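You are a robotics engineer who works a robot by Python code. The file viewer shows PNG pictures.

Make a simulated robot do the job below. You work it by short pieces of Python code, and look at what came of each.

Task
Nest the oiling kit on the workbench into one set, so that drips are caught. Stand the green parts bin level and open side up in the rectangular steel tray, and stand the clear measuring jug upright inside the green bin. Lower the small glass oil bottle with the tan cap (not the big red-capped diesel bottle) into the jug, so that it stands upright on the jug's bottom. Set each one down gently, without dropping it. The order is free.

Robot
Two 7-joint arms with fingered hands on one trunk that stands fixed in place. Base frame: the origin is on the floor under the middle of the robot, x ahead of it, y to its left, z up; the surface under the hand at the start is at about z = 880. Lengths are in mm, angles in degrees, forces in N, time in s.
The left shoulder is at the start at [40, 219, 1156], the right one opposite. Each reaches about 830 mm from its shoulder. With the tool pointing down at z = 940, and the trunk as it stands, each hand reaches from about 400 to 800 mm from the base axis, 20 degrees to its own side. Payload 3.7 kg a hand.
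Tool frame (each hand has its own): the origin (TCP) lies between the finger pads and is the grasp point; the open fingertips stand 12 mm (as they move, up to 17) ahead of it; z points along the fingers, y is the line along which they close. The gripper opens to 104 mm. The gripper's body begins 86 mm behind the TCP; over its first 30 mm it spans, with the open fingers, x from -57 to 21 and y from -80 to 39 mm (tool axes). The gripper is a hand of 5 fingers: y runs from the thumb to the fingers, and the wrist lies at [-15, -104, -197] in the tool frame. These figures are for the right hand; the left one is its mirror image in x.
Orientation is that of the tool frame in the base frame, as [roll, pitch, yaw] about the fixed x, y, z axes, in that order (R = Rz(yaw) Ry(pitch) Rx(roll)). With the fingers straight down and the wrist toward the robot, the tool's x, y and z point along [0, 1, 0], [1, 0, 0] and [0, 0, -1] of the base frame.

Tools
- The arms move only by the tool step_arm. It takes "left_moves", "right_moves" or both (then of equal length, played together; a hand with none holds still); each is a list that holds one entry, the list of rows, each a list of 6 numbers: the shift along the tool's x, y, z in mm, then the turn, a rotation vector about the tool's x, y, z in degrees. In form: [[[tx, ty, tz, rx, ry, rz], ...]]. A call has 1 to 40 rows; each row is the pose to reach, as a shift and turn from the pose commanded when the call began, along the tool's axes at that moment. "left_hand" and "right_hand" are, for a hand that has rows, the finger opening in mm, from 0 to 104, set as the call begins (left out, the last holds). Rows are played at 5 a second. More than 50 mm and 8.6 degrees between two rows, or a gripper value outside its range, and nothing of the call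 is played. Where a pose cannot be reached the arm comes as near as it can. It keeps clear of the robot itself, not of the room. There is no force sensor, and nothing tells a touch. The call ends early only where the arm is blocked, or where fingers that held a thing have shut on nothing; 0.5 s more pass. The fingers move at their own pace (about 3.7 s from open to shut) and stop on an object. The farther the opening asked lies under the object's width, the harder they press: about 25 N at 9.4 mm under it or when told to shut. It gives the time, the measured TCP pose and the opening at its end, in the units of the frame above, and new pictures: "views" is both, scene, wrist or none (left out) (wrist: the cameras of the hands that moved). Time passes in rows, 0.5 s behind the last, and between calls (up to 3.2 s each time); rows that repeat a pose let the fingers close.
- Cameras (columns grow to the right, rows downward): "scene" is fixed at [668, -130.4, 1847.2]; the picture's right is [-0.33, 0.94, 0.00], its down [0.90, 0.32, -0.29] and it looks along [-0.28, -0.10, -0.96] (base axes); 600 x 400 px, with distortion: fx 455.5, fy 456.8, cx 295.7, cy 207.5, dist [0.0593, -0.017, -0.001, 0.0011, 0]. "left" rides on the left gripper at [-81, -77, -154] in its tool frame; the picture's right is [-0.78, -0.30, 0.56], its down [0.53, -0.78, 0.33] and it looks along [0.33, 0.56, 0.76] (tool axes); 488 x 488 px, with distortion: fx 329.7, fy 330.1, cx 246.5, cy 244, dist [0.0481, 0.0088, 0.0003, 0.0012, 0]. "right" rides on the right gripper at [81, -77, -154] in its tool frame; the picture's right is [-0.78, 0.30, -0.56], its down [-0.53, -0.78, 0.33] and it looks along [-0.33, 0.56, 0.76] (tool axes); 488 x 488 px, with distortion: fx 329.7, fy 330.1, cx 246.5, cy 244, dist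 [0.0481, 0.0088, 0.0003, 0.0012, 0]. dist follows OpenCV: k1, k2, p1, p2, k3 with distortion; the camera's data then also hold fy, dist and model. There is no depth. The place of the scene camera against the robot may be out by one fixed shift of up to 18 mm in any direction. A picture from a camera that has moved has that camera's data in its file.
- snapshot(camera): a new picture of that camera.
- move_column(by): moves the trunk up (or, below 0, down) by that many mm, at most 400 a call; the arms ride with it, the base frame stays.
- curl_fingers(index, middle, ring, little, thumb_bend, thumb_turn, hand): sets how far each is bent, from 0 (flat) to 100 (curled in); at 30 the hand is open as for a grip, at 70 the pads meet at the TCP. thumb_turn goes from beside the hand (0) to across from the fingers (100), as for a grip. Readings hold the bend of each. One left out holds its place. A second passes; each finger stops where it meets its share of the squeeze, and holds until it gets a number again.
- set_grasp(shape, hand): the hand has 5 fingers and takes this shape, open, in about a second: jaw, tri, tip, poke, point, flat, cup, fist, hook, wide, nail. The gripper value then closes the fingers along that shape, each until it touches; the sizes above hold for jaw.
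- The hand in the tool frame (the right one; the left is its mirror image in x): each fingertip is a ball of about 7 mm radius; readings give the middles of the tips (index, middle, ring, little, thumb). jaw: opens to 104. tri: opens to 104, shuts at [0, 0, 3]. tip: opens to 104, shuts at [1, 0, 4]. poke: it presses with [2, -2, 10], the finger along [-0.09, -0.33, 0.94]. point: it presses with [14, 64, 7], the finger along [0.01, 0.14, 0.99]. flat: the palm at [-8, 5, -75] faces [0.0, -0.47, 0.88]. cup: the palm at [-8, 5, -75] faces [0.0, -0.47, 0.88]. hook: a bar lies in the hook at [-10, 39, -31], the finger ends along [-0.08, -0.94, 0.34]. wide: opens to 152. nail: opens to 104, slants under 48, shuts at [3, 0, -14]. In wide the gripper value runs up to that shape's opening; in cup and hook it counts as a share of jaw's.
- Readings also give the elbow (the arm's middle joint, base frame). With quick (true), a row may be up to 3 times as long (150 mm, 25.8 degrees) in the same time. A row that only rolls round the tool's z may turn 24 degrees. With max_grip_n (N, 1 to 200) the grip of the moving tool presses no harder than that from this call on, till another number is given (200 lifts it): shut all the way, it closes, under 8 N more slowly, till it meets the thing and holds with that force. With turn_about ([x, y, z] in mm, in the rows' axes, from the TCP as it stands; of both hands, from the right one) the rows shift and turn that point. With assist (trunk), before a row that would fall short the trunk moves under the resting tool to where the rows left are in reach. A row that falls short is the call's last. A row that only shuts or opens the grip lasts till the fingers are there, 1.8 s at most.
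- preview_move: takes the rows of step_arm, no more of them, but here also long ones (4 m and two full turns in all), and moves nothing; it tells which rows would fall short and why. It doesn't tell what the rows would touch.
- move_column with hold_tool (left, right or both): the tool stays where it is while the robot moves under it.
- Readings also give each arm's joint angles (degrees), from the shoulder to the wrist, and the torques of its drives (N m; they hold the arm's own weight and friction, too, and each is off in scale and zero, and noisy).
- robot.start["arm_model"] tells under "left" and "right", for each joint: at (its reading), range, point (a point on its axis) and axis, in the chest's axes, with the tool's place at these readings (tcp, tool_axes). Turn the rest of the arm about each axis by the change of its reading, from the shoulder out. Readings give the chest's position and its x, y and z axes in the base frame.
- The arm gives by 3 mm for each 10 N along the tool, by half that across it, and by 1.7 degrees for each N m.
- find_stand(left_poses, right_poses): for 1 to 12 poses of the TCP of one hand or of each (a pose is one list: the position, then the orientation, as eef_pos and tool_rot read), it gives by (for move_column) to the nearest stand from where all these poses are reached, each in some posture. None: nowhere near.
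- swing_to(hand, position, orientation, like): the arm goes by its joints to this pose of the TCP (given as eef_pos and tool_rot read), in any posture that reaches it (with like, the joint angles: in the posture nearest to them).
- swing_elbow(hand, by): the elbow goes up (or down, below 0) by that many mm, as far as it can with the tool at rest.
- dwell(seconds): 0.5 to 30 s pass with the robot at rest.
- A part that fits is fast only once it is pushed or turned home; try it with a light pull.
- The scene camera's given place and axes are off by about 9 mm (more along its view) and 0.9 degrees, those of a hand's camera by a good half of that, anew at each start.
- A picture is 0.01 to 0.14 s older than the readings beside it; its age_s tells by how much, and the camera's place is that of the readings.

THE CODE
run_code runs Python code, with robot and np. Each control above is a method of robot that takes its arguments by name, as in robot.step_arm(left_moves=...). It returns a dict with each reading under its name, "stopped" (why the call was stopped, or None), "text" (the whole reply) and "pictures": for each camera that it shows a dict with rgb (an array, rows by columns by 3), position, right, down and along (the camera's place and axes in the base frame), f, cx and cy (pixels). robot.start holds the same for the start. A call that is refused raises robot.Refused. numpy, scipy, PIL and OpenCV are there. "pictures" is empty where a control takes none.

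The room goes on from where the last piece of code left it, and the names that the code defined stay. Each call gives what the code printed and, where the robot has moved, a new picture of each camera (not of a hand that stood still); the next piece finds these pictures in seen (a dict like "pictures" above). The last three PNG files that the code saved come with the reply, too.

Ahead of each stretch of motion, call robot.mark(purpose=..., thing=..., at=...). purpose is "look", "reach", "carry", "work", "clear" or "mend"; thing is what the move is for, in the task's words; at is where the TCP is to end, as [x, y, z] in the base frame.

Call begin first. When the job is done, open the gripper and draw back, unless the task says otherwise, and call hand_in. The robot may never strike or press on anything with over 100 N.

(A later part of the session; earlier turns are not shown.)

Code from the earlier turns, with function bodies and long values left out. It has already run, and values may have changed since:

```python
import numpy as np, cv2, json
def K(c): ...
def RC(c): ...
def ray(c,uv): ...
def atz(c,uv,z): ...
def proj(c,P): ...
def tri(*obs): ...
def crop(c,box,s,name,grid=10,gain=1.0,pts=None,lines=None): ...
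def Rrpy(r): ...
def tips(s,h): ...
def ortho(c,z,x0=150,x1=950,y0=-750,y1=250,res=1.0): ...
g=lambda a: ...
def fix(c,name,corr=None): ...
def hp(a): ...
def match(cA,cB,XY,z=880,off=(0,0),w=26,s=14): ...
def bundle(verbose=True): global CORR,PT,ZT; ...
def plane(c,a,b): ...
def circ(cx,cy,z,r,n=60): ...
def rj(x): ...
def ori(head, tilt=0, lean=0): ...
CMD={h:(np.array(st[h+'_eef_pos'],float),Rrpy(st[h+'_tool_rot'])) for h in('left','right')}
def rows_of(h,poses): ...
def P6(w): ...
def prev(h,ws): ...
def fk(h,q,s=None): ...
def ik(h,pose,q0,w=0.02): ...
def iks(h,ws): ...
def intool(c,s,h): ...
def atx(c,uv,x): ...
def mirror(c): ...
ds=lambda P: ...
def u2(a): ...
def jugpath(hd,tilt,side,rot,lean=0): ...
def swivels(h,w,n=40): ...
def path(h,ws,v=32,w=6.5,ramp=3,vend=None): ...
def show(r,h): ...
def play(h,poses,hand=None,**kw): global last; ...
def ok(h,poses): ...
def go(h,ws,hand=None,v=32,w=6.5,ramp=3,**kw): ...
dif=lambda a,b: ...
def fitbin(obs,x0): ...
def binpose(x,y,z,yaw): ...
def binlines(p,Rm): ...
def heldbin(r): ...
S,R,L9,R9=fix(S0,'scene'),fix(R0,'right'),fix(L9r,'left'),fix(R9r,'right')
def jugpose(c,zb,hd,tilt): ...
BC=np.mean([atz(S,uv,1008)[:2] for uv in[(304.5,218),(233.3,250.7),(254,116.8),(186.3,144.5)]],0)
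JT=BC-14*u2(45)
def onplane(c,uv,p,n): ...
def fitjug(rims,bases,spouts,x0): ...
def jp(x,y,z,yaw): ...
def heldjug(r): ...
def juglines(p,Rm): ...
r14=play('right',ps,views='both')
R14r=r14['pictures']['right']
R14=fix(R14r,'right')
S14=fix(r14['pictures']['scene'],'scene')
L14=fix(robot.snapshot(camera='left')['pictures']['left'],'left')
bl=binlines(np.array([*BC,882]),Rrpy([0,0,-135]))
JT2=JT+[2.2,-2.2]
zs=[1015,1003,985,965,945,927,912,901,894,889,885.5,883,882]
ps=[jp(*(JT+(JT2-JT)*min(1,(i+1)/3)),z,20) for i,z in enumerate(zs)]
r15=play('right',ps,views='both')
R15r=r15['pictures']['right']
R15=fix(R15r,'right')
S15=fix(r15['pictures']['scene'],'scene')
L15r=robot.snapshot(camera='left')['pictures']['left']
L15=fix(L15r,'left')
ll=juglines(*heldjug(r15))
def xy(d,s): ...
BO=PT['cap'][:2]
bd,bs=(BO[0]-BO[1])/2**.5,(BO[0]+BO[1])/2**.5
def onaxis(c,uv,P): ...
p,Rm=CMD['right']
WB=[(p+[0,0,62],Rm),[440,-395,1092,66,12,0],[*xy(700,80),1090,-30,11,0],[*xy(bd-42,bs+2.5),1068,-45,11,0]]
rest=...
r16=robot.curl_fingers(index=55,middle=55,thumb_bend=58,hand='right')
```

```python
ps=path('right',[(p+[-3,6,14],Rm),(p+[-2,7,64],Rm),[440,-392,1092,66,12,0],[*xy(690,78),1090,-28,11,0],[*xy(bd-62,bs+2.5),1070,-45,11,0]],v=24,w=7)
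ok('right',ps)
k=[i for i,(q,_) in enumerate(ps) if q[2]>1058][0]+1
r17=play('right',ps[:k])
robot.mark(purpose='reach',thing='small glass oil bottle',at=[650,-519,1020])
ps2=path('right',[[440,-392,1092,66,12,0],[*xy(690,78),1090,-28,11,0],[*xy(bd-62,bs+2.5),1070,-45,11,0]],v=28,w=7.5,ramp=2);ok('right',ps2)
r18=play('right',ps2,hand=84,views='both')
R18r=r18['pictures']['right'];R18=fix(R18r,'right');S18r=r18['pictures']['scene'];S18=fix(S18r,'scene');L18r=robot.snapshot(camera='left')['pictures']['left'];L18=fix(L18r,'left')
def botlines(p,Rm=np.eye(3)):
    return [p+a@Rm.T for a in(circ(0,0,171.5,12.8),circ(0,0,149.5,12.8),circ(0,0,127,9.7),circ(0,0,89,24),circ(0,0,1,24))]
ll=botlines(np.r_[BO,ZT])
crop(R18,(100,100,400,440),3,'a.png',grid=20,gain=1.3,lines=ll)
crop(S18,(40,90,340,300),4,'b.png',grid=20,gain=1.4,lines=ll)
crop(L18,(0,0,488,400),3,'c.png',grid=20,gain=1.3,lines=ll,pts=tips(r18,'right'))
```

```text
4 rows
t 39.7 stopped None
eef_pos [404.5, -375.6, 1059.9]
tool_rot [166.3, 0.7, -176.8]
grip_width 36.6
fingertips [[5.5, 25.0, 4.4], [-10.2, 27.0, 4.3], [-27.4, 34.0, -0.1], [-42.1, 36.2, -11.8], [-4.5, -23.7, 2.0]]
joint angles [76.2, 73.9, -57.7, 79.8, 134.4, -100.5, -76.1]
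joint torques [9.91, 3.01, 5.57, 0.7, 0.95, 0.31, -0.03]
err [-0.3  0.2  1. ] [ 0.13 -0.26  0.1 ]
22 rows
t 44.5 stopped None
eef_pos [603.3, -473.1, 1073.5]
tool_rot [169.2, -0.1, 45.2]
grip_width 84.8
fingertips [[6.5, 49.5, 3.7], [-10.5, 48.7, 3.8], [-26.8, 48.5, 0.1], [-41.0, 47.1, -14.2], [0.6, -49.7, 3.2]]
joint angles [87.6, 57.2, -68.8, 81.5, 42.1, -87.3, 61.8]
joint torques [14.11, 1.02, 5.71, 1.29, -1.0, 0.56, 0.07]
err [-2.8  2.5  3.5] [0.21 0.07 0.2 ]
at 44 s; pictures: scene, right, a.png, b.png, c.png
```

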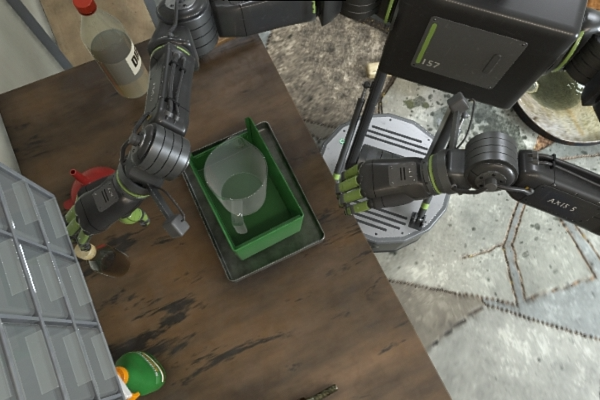

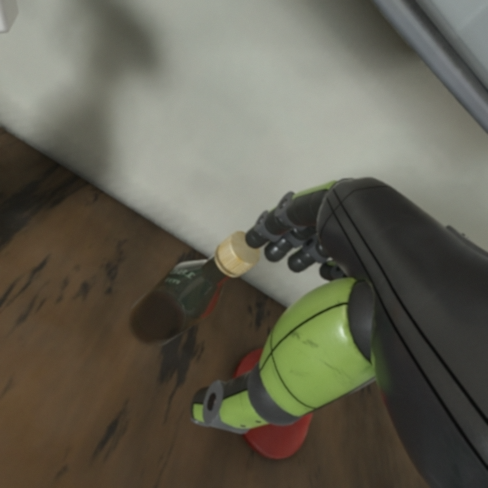

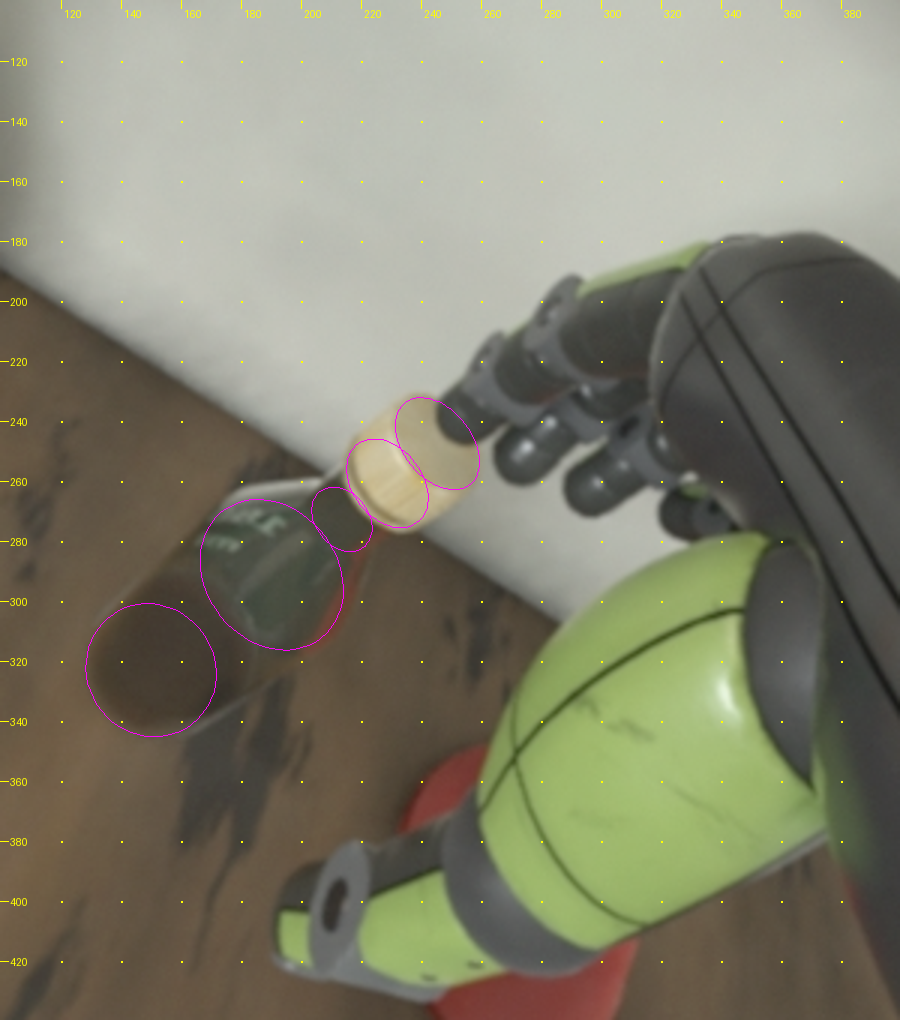

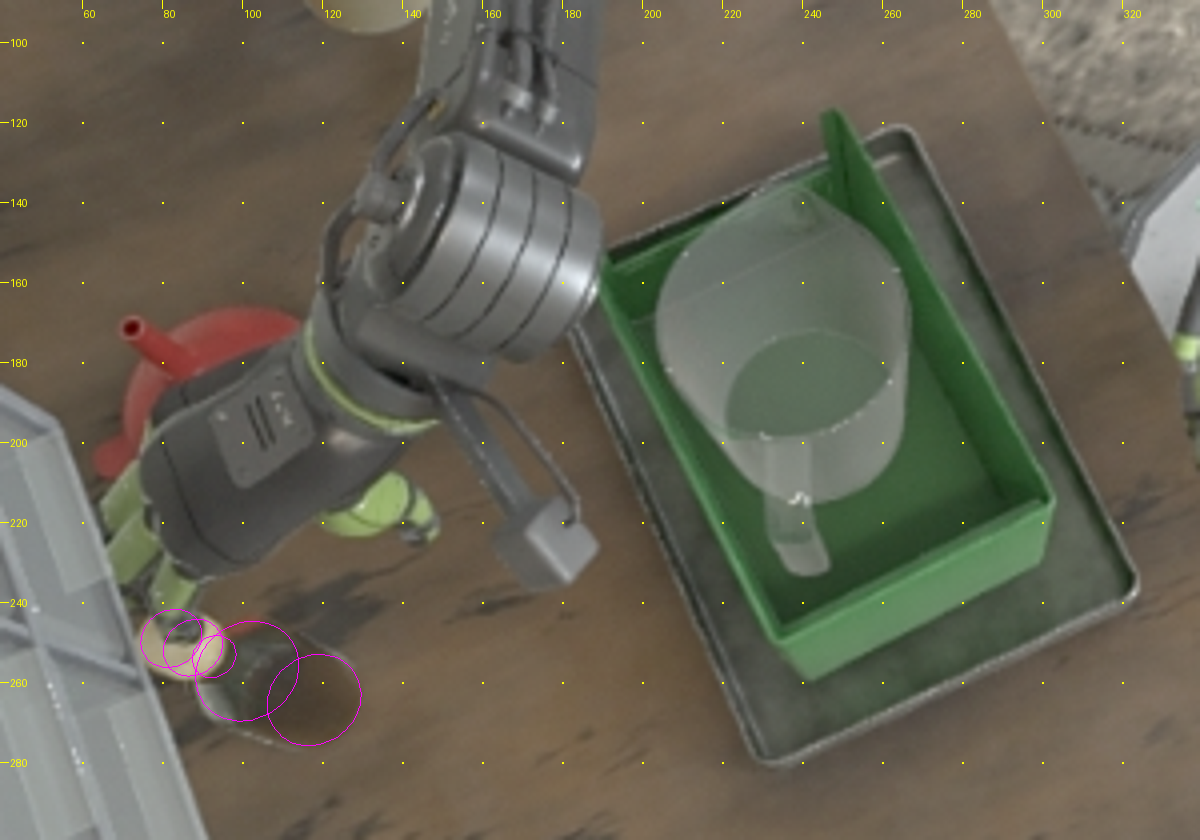

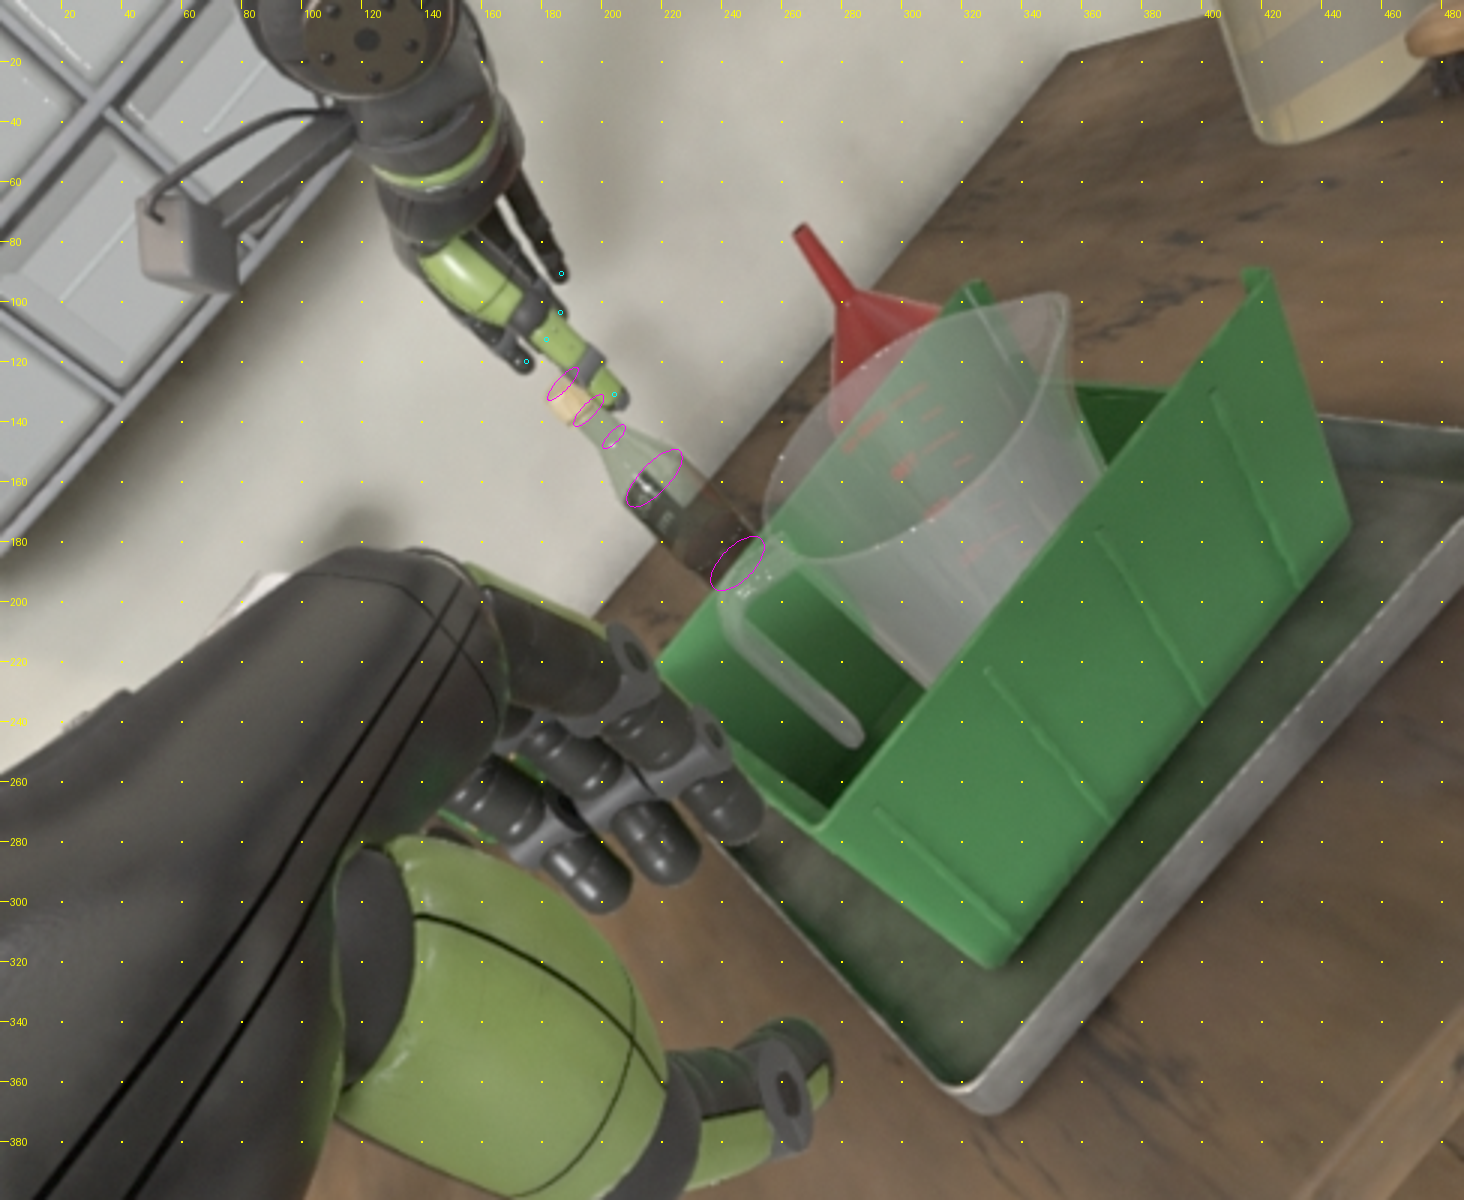

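```python
robot.mark(purpose='reach',thing='small glass oil bottle',at=[650,-519,1020])
r19=go('right',[[*xy(805,bs+2.5),1060,-45,11,0],[*xy(820,bs+2.5),1040,-45,11,0],[*xy(bd,bs+2.5),1019,-45,11,0]],hand=76,v=16,ramp=2,views='both')
R19=fix(r19['pictures']['right'],'right');L19=fix(robot.snapshot(camera='left')['pictures']['left'],'left')
print([ds(q) for q in tips(r19,'right')],ds(r19['right_eef_pos']))
crop(R19,(120,180,360,440),4,'a.png',grid=20,gain=1.3,lines=ll)
crop(L19,(60,0,300,220),4,'c.png',grid=20,gain=1.3,lines=ll,pts=tips(r19,'right'))
```

```text
8 rows
t 46.4 stopped None
eef_pos [648.1, -518.7, 1021.0]
tool_rot [168.9, 0.3, 44.8]
grip_width 75.7
fingertips [[6.0, 44.7, 4.4], [-11.2, 45.3, 4.1], [-27.1, 46.9, 0.1], [-42.7, 44.6, -12.7], [-0.4, -46.0, 3.2]]
joint angles [83.3, 52.0, -69.0, 63.9, 39.5, -74.2, 56.5]
joint torques [15.78, 0.96, 5.29, 1.41, -0.86, 0.64, 0.06]
err [-1.8  0.8  2. ] [-0.28  0.14 -0.2 ]
[array([ 870.,   97., 1025.]), array([ 870.,   80., 1026.]), array([ 871.,   64., 1030.]), array([ 866.,   49., 1042.]), array([ 781.,   91., 1009.])] [ 825.   91. 1021.]
at 46 s; pictures: scene, right, a.png, c.png
```

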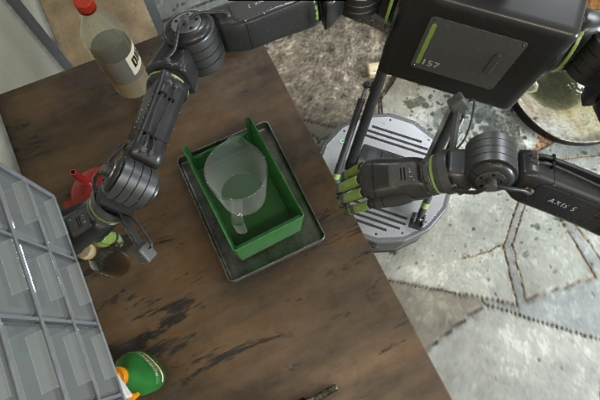

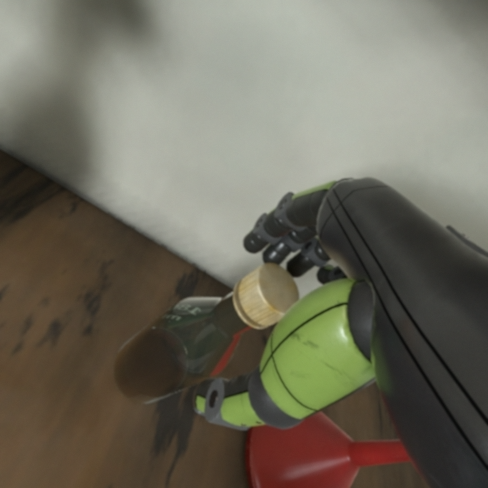

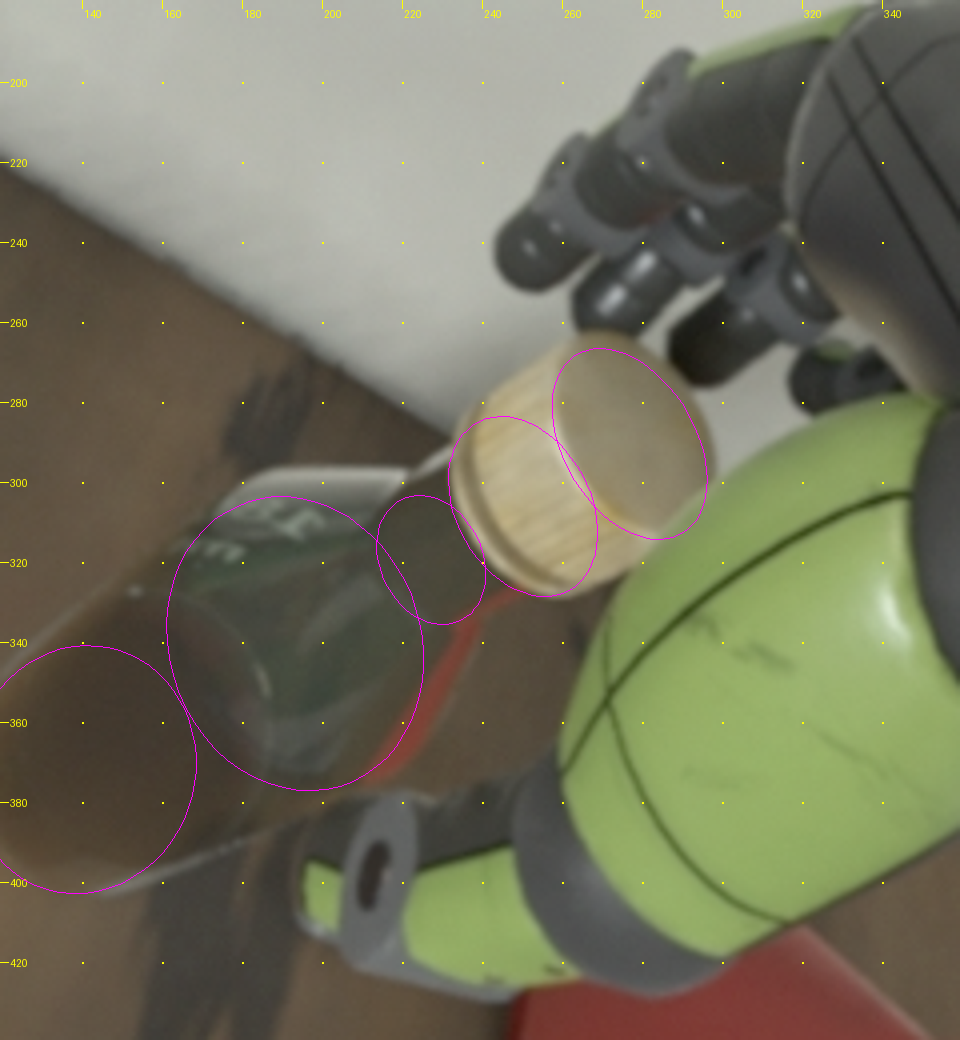

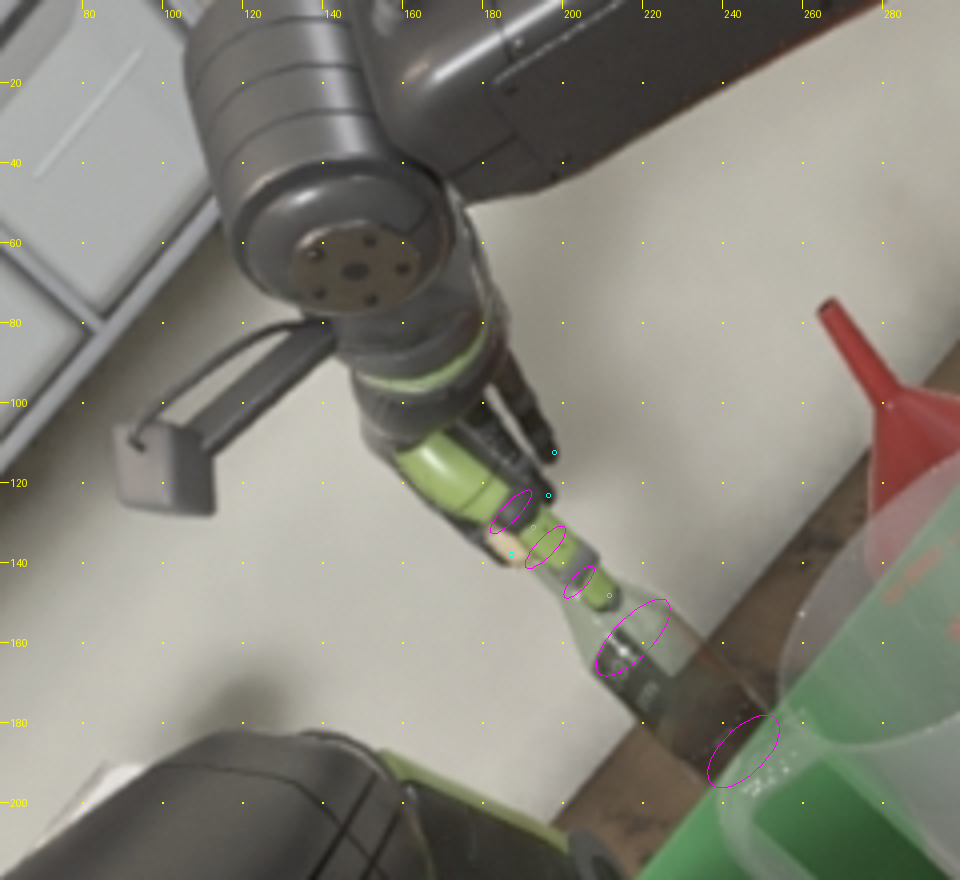

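```python
q=P6([*xy(bd+2.5,bs+2.8),1018,-45,11,0])
r20=play('right',[q]*10,hand=0,max_grip_n=22,views='both')
print(r20['right_bend'],[ds(q) for q in tips(r20,'right')],ds(r20['right_eef_pos']))
R20r=robot.snapshot(camera='right')['pictures']['right'];R20=fix(R20r,'right');L20=fix(robot.snapshot(camera='left')['pictures']['left'],'left')
crop(R20,(100,180,360,440),4,'a.png',grid=20,gain=1.3,lines=ll)
crop(L20,(140,70,280,210),6,'c.png',grid=20,gain=1.3,lines=ll,pts=tips(r20,'right'))
```

```text
10 rows
t 48.8 stopped None
eef_pos [649.5, -519.7, 1019.4]
tool_rot [168.9, 0.3, 44.8]
grip_width 15.1
fingertips [[6.2, 12.0, 4.9], [-10.3, 13.3, 4.5], [-26.3, 9.9, 0.8], [-42.6, 43.1, -12.4], [-0.4, -21.7, 2.4]]
joint angles [83.1, 51.6, -68.9, 63.1, 39.4, -73.6, 56.4]
joint torques [15.87, 1.03, 4.85, 1.49, -0.58, 0.31, -0.01]
err [-2.4  1.3  1.4] [-0.28  0.14 -0.2 ]
[65.0, 65.0, 68.0, 44.0, 61.0, 100.0] [array([ 839.,   98., 1017.]), array([ 841.,   81., 1018.]), array([ 837.,   65., 1021.]), array([ 867.,   49., 1040.]), array([ 806.,   91., 1013.])] [ 827.   92. 1019.]
at 49 s; pictures: scene, right, a.png, c.png
```

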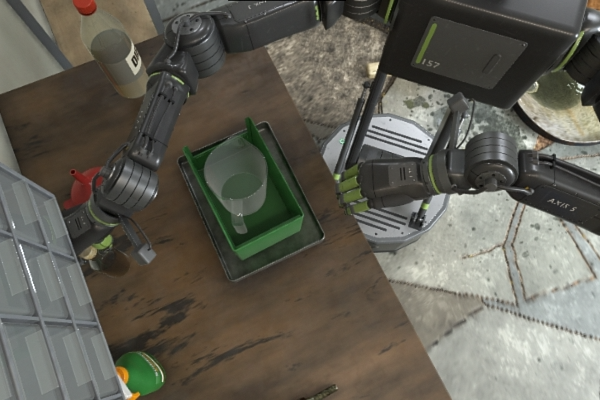

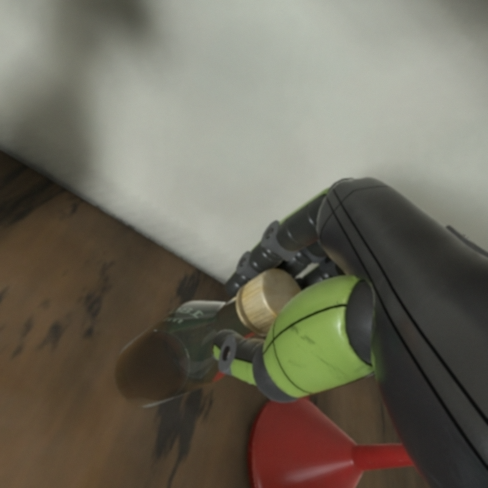

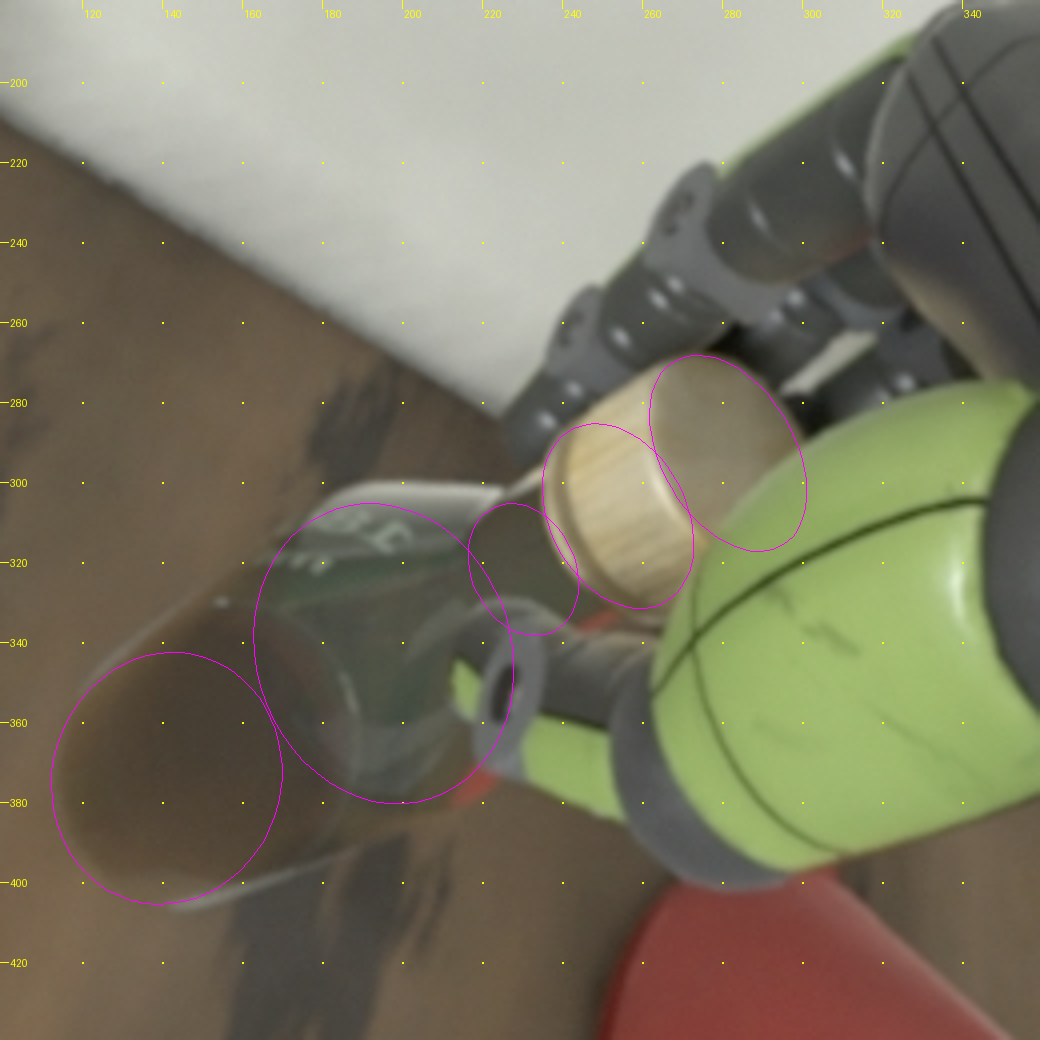

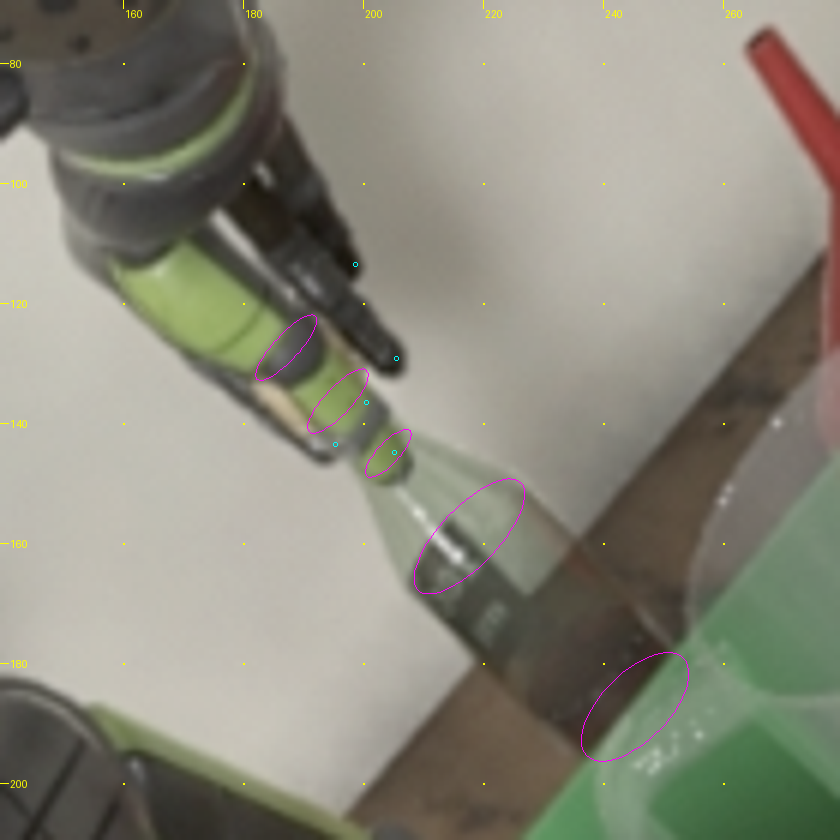

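```python
xj2=fitjug([(S18,[(211,152.7),(203.8,168),(207,182),(216,194),(231,198.7),(246,196.5),(261.5,185),(266.7,169),(263.3,157)]),(L18,[(255,170),(262,184),(280,186),(305,175),(330,155),(260.5,152.5),(290,118)])],
 [(S18,[(221.3,193),(228,177.5),(245,171.7),(259,176.5),(265.5,194),(258,209),(243,214.5),(229,209.5)])],[(S18,(238,135.7))],[415,-325,888,0,0,20])
JF=(xj2[:3]+Rrpy(xj2[3:])@[0,0,70])[:2];print(JF)
robot.mark(purpose='carry',thing='small glass oil bottle',at=[round(float(JF[0])),round(float(JF[1])),1031])
r21=go('right',[[*xy(bd+1,bs+2.8),1029,-45,11,0],[*xy(bd-25,bs+2.8),1037,-45,11,0],[*xy(730,bs),1065,-45,11,0]],v=18,ramp=4,views='both')
R21r=robot.snapshot(camera='right')['pictures']['right'];R21=fix(R21r,'right');L21=fix(robot.snapshot(camera='left')['pictures']['left'],'left');S21=fix(r21['pictures']['scene'],'scene')
Rg=Rrpy(r20['right_tool_rot']);ob=Rg.T@(np.r_[BO,ZT]-r20['right_eef_pos']);Rob=Rg.T
def heldbot(r):
    Rm=Rrpy(r['right_tool_rot']);return np.array(r['right_eef_pos'])+Rm@ob,Rm@Rob
ll=botlines(*heldbot(r21))
crop(R21,(80,200,340,450),4,'a.png',grid=20,gain=1.3,lines=ll)
crop(L21,(120,40,300,220),5,'c.png',grid=20,gain=1.3,lines=ll)
```

```text
[ 4.151e+02 -3.296e+02  8.899e+02  4.000e-01  0.000e+00  1.760e+01] 2.5 axis [ 0.002 -0.006  1.   ]
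[ 415.22087225 -330.05079966]
11 rows
t 51.4 stopped None
eef_pos [578.9, -450.3, 1065.9]
tool_rot [168.9, 0.3, 44.8]
grip_width 13.5
fingertips [[5.5, 10.6, 4.5], [-11.1, 14.0, 4.2], [-26.7, 6.1, 0.8], [-41.8, 39.0, -11.6], [1.1, -16.7, 1.8]]
joint angles [87.8, 59.7, -70.1, 90.6, 42.7, -91.9, 67.2]
joint torques [14.56, 1.05, 6.7, 0.78, -1.21, 0.5, 0.04]
err [-0.7  2.4  0.9] [-0.28  0.14 -0.2 ]
at 51 s; pictures: scene, right, a.png, c.png
```

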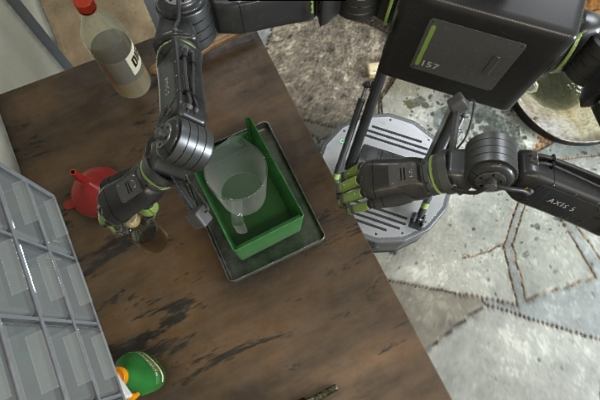

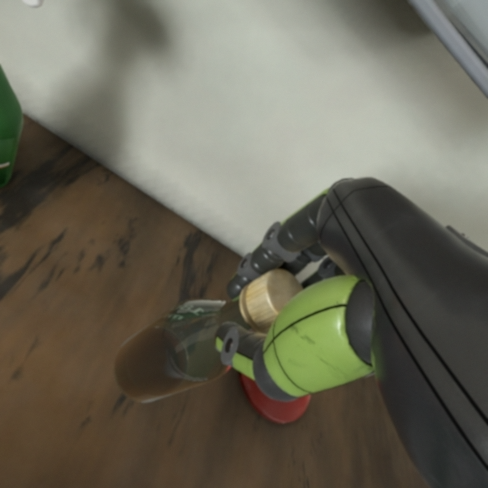

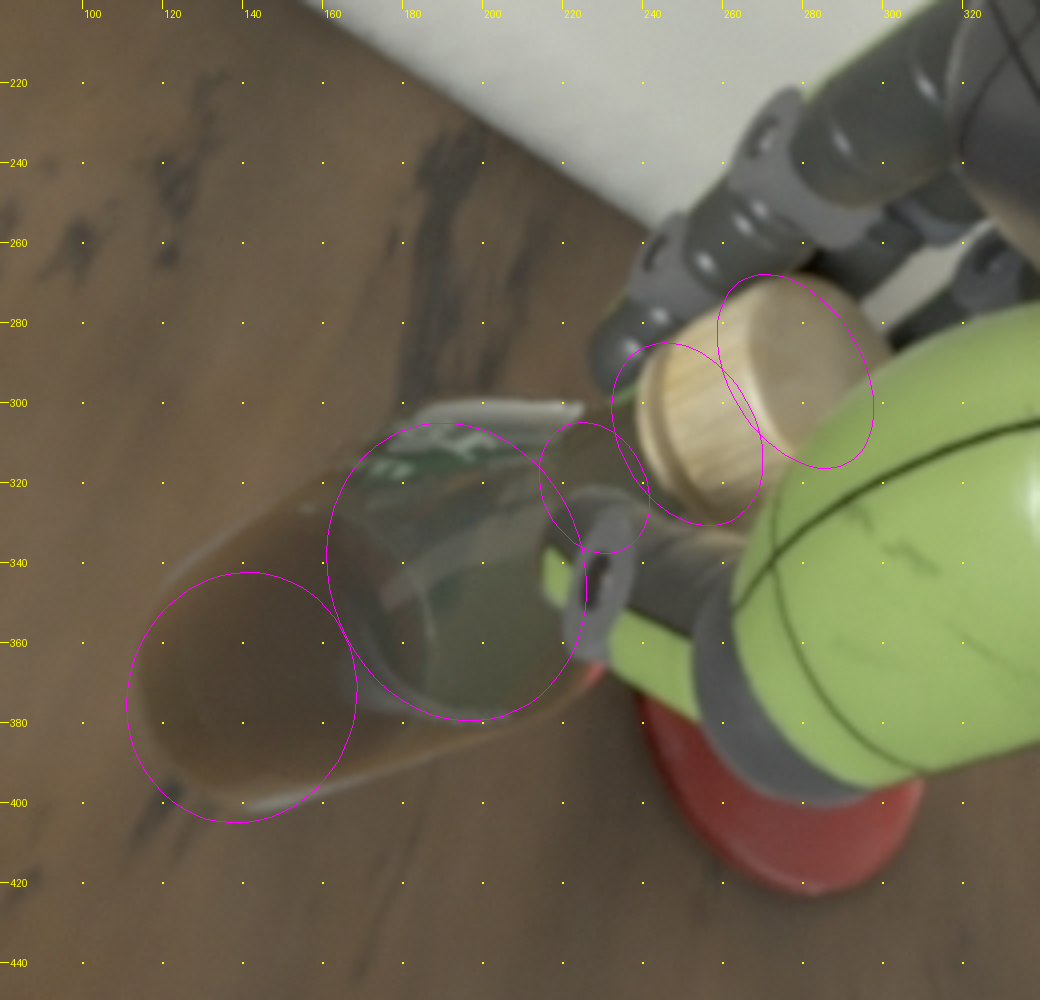

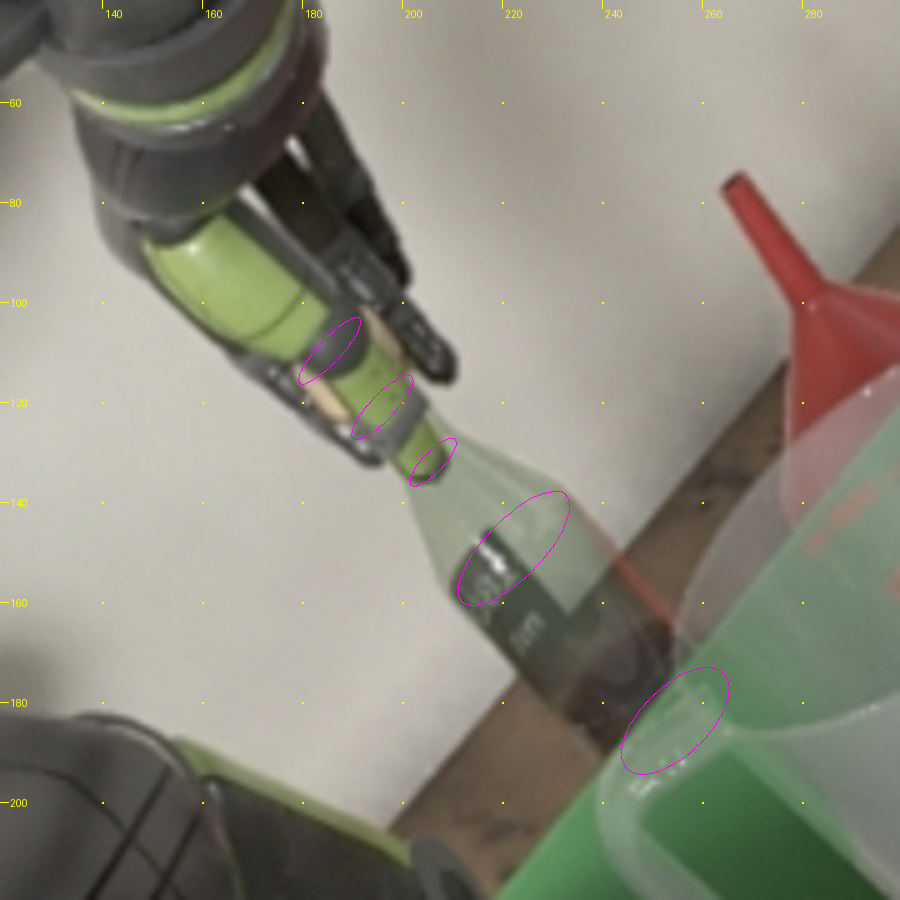

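```python
def bp(x,y,z,yaw):
    Rm=Rrpy([0,0,yaw])@Rob.T;return (np.array([x,y,z])-Rm@ob,Rm)
WC=[bp(*xy(690,86),1000,4),bp(*xy(640,80),1058,12),bp(*xy(555,65),1066,27),bp(*JF,1048,32)]
ps=path('right',WC,v=24,w=5.5)
print(robot.preview_move(right_moves=[rows_of('right',ps+[bp(*JF,886,32)])])['text'])
ok('right',ps+[bp(*JF,886,32)])
r22=play('right',ps,views='both')
R22r=robot.snapshot(camera='right')['pictures']['right'];R22=fix(R22r,'right');L22=fix(robot.snapshot(camera='left')['pictures']['left'],'left');S22=fix(r22['pictures']['scene'],'scene')
ll=botlines(*heldbot(r22))+juglines(xj2[:3],Rrpy(xj2[3:]));print(heldbot(r22)[0])
crop(R22,(0,200,340,488),3,'a.png',grid=20,gain=1.3,lines=ll)
crop(L22,(140,0,420,260),4,'c.png',grid=20,gain=1.3,lines=ll)
```

```text
every row is in reach
right fingertips at the last pose, as now bent (base frame): [[427.0, -325.0, 1025.0], [426.0, -341.0, 1026.0], [414.0, -355.0, 1027.0], [441.0, -376.0, 1047.0], [399.0, -322.0, 1021.0]]
16 rows
t 55.1 stopped None
eef_pos [412.9, -327.4, 1189.3]
tool_rot [169.1, 0.1, 76.6]
grip_width 13.5
fingertips [[4.9, 9.8, 4.0], [-11.8, 12.5, 4.3], [-26.7, 6.1, 0.8], [-41.8, 39.0, -11.6], [-0.4, -16.4, 2.1]]
joint angles [98.8, 70.3, -51.7, 123.9, 73.9, -105.5, 56.3]
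joint torques [9.12, -1.58, 4.84, -1.8, -1.14, 0.63, 0.07]
err [-2.7  0.6  1.6] [ 0.24  0.15 -0.2 ]
[ 412.18048058 -328.82367462 1049.56165993]
at 55 s; pictures: scene, right, a.png, c.png
```

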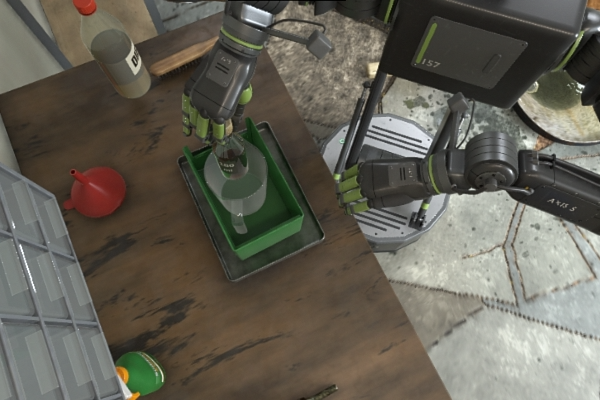

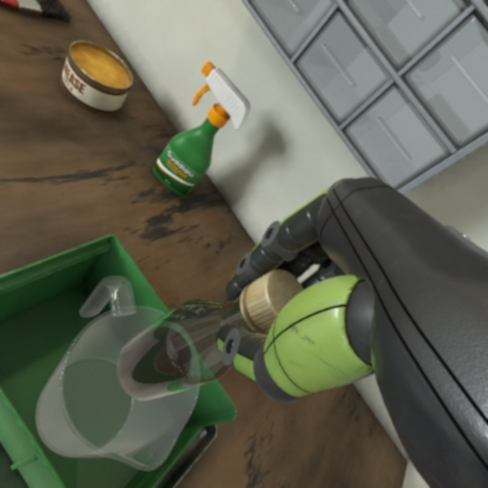

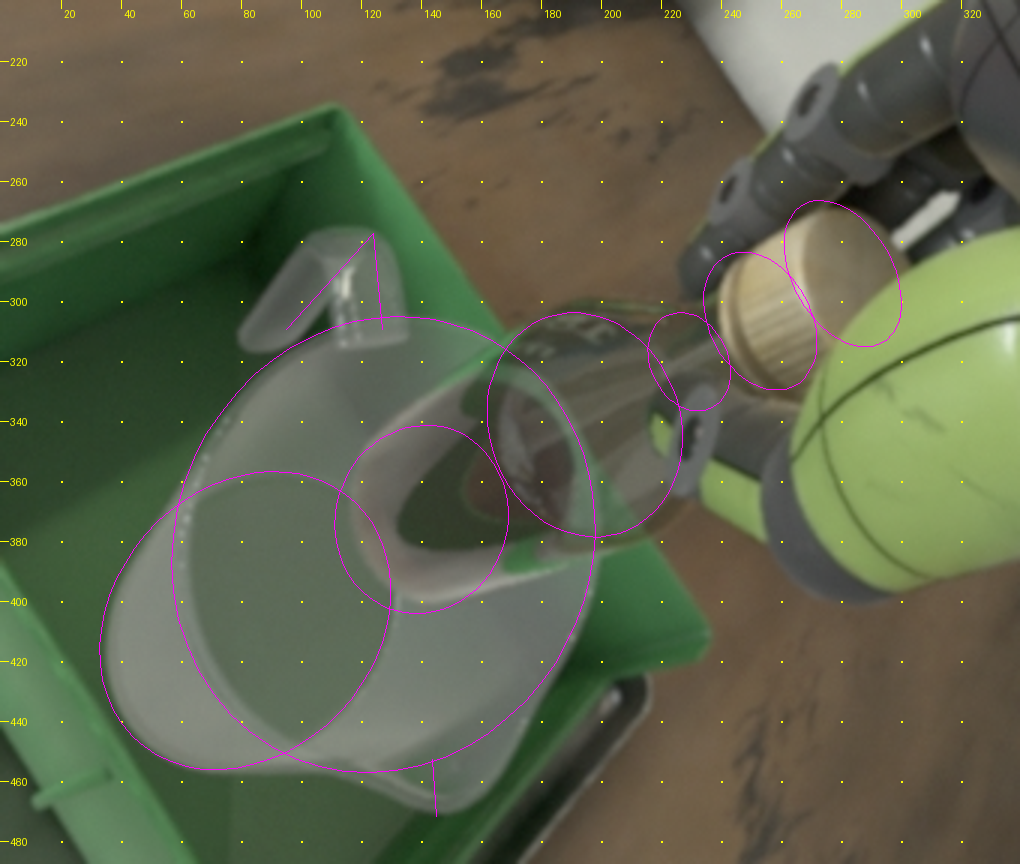

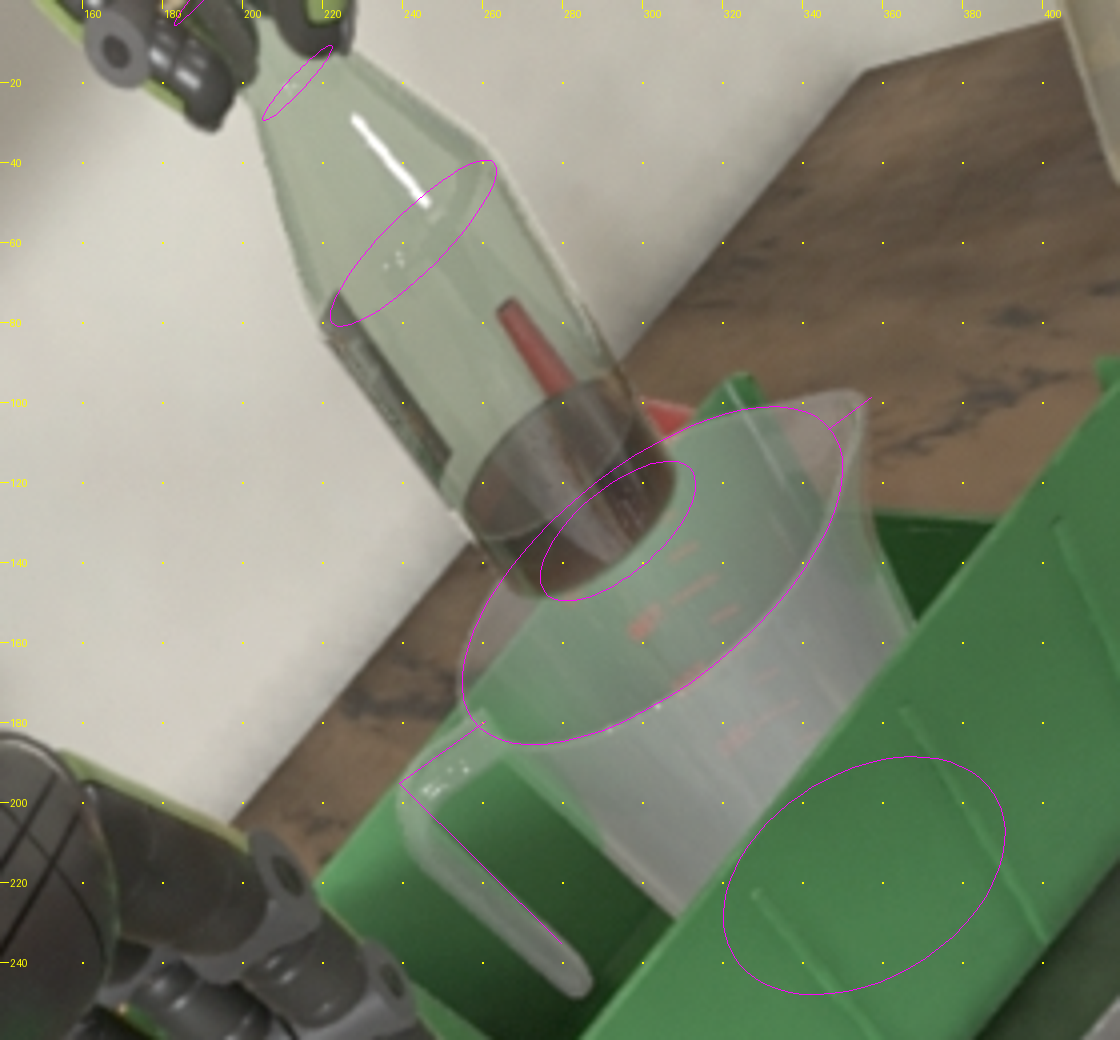

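```python
zs=[1043,1031,1013,991,969,948,930,916,906,899,894.5,891,888.5,886.5,885.5]
ps=[bp(*JF,z,32) for z in zs];ok('right',ps)
r23=play('right',ps,views='both')
R23r=robot.snapshot(camera='right')['pictures']['right'];R23=fix(R23r,'right');L23=fix(robot.snapshot(camera='left')['pictures']['left'],'left')
ll=botlines(*heldbot(r23))+juglines(xj2[:3],Rrpy(xj2[3:]));print(heldbot(r23)[0],tips(r23,'right').round())
crop(R23,(40,170,380,488),3,'a.png',grid=20,gain=1.3,lines=ll)
crop(L23,(180,20,440,280),4,'c.png',grid=20,gain=1.3,lines=ll)
```

```text
15 rows
t 58.4 stopped None
eef_pos [415.3, -326.2, 1030.1]
tool_rot [168.8, 0.1, 76.5]
grip_width 13.1
fingertips [[6.8, 10.1, 3.8], [-11.8, 12.5, 4.3], [-26.7, 6.1, 0.8], [-41.8, 39.0, -11.6], [0.7, -16.5, 3.1]]
joint angles [74.8, 83.5, -61.8, 138.7, 53.9, -81.5, 68.4]
joint torques [4.39, 3.2, 3.03, -0.37, -0.14, 0.07, -0.11]
err [-0.3  1.8  4.9] [ 0.17 -0.14 -0.3 ]
[ 415.28946346 -327.7932247   890.36163816] [[ 427. -322. 1028.]
 [ 425. -341. 1028.]
 [ 415. -354. 1031.]
 [ 441. -375. 1049.]
 [ 400. -322. 1024.]]
at 58 s; pictures: scene, right, a.png, c.png
```

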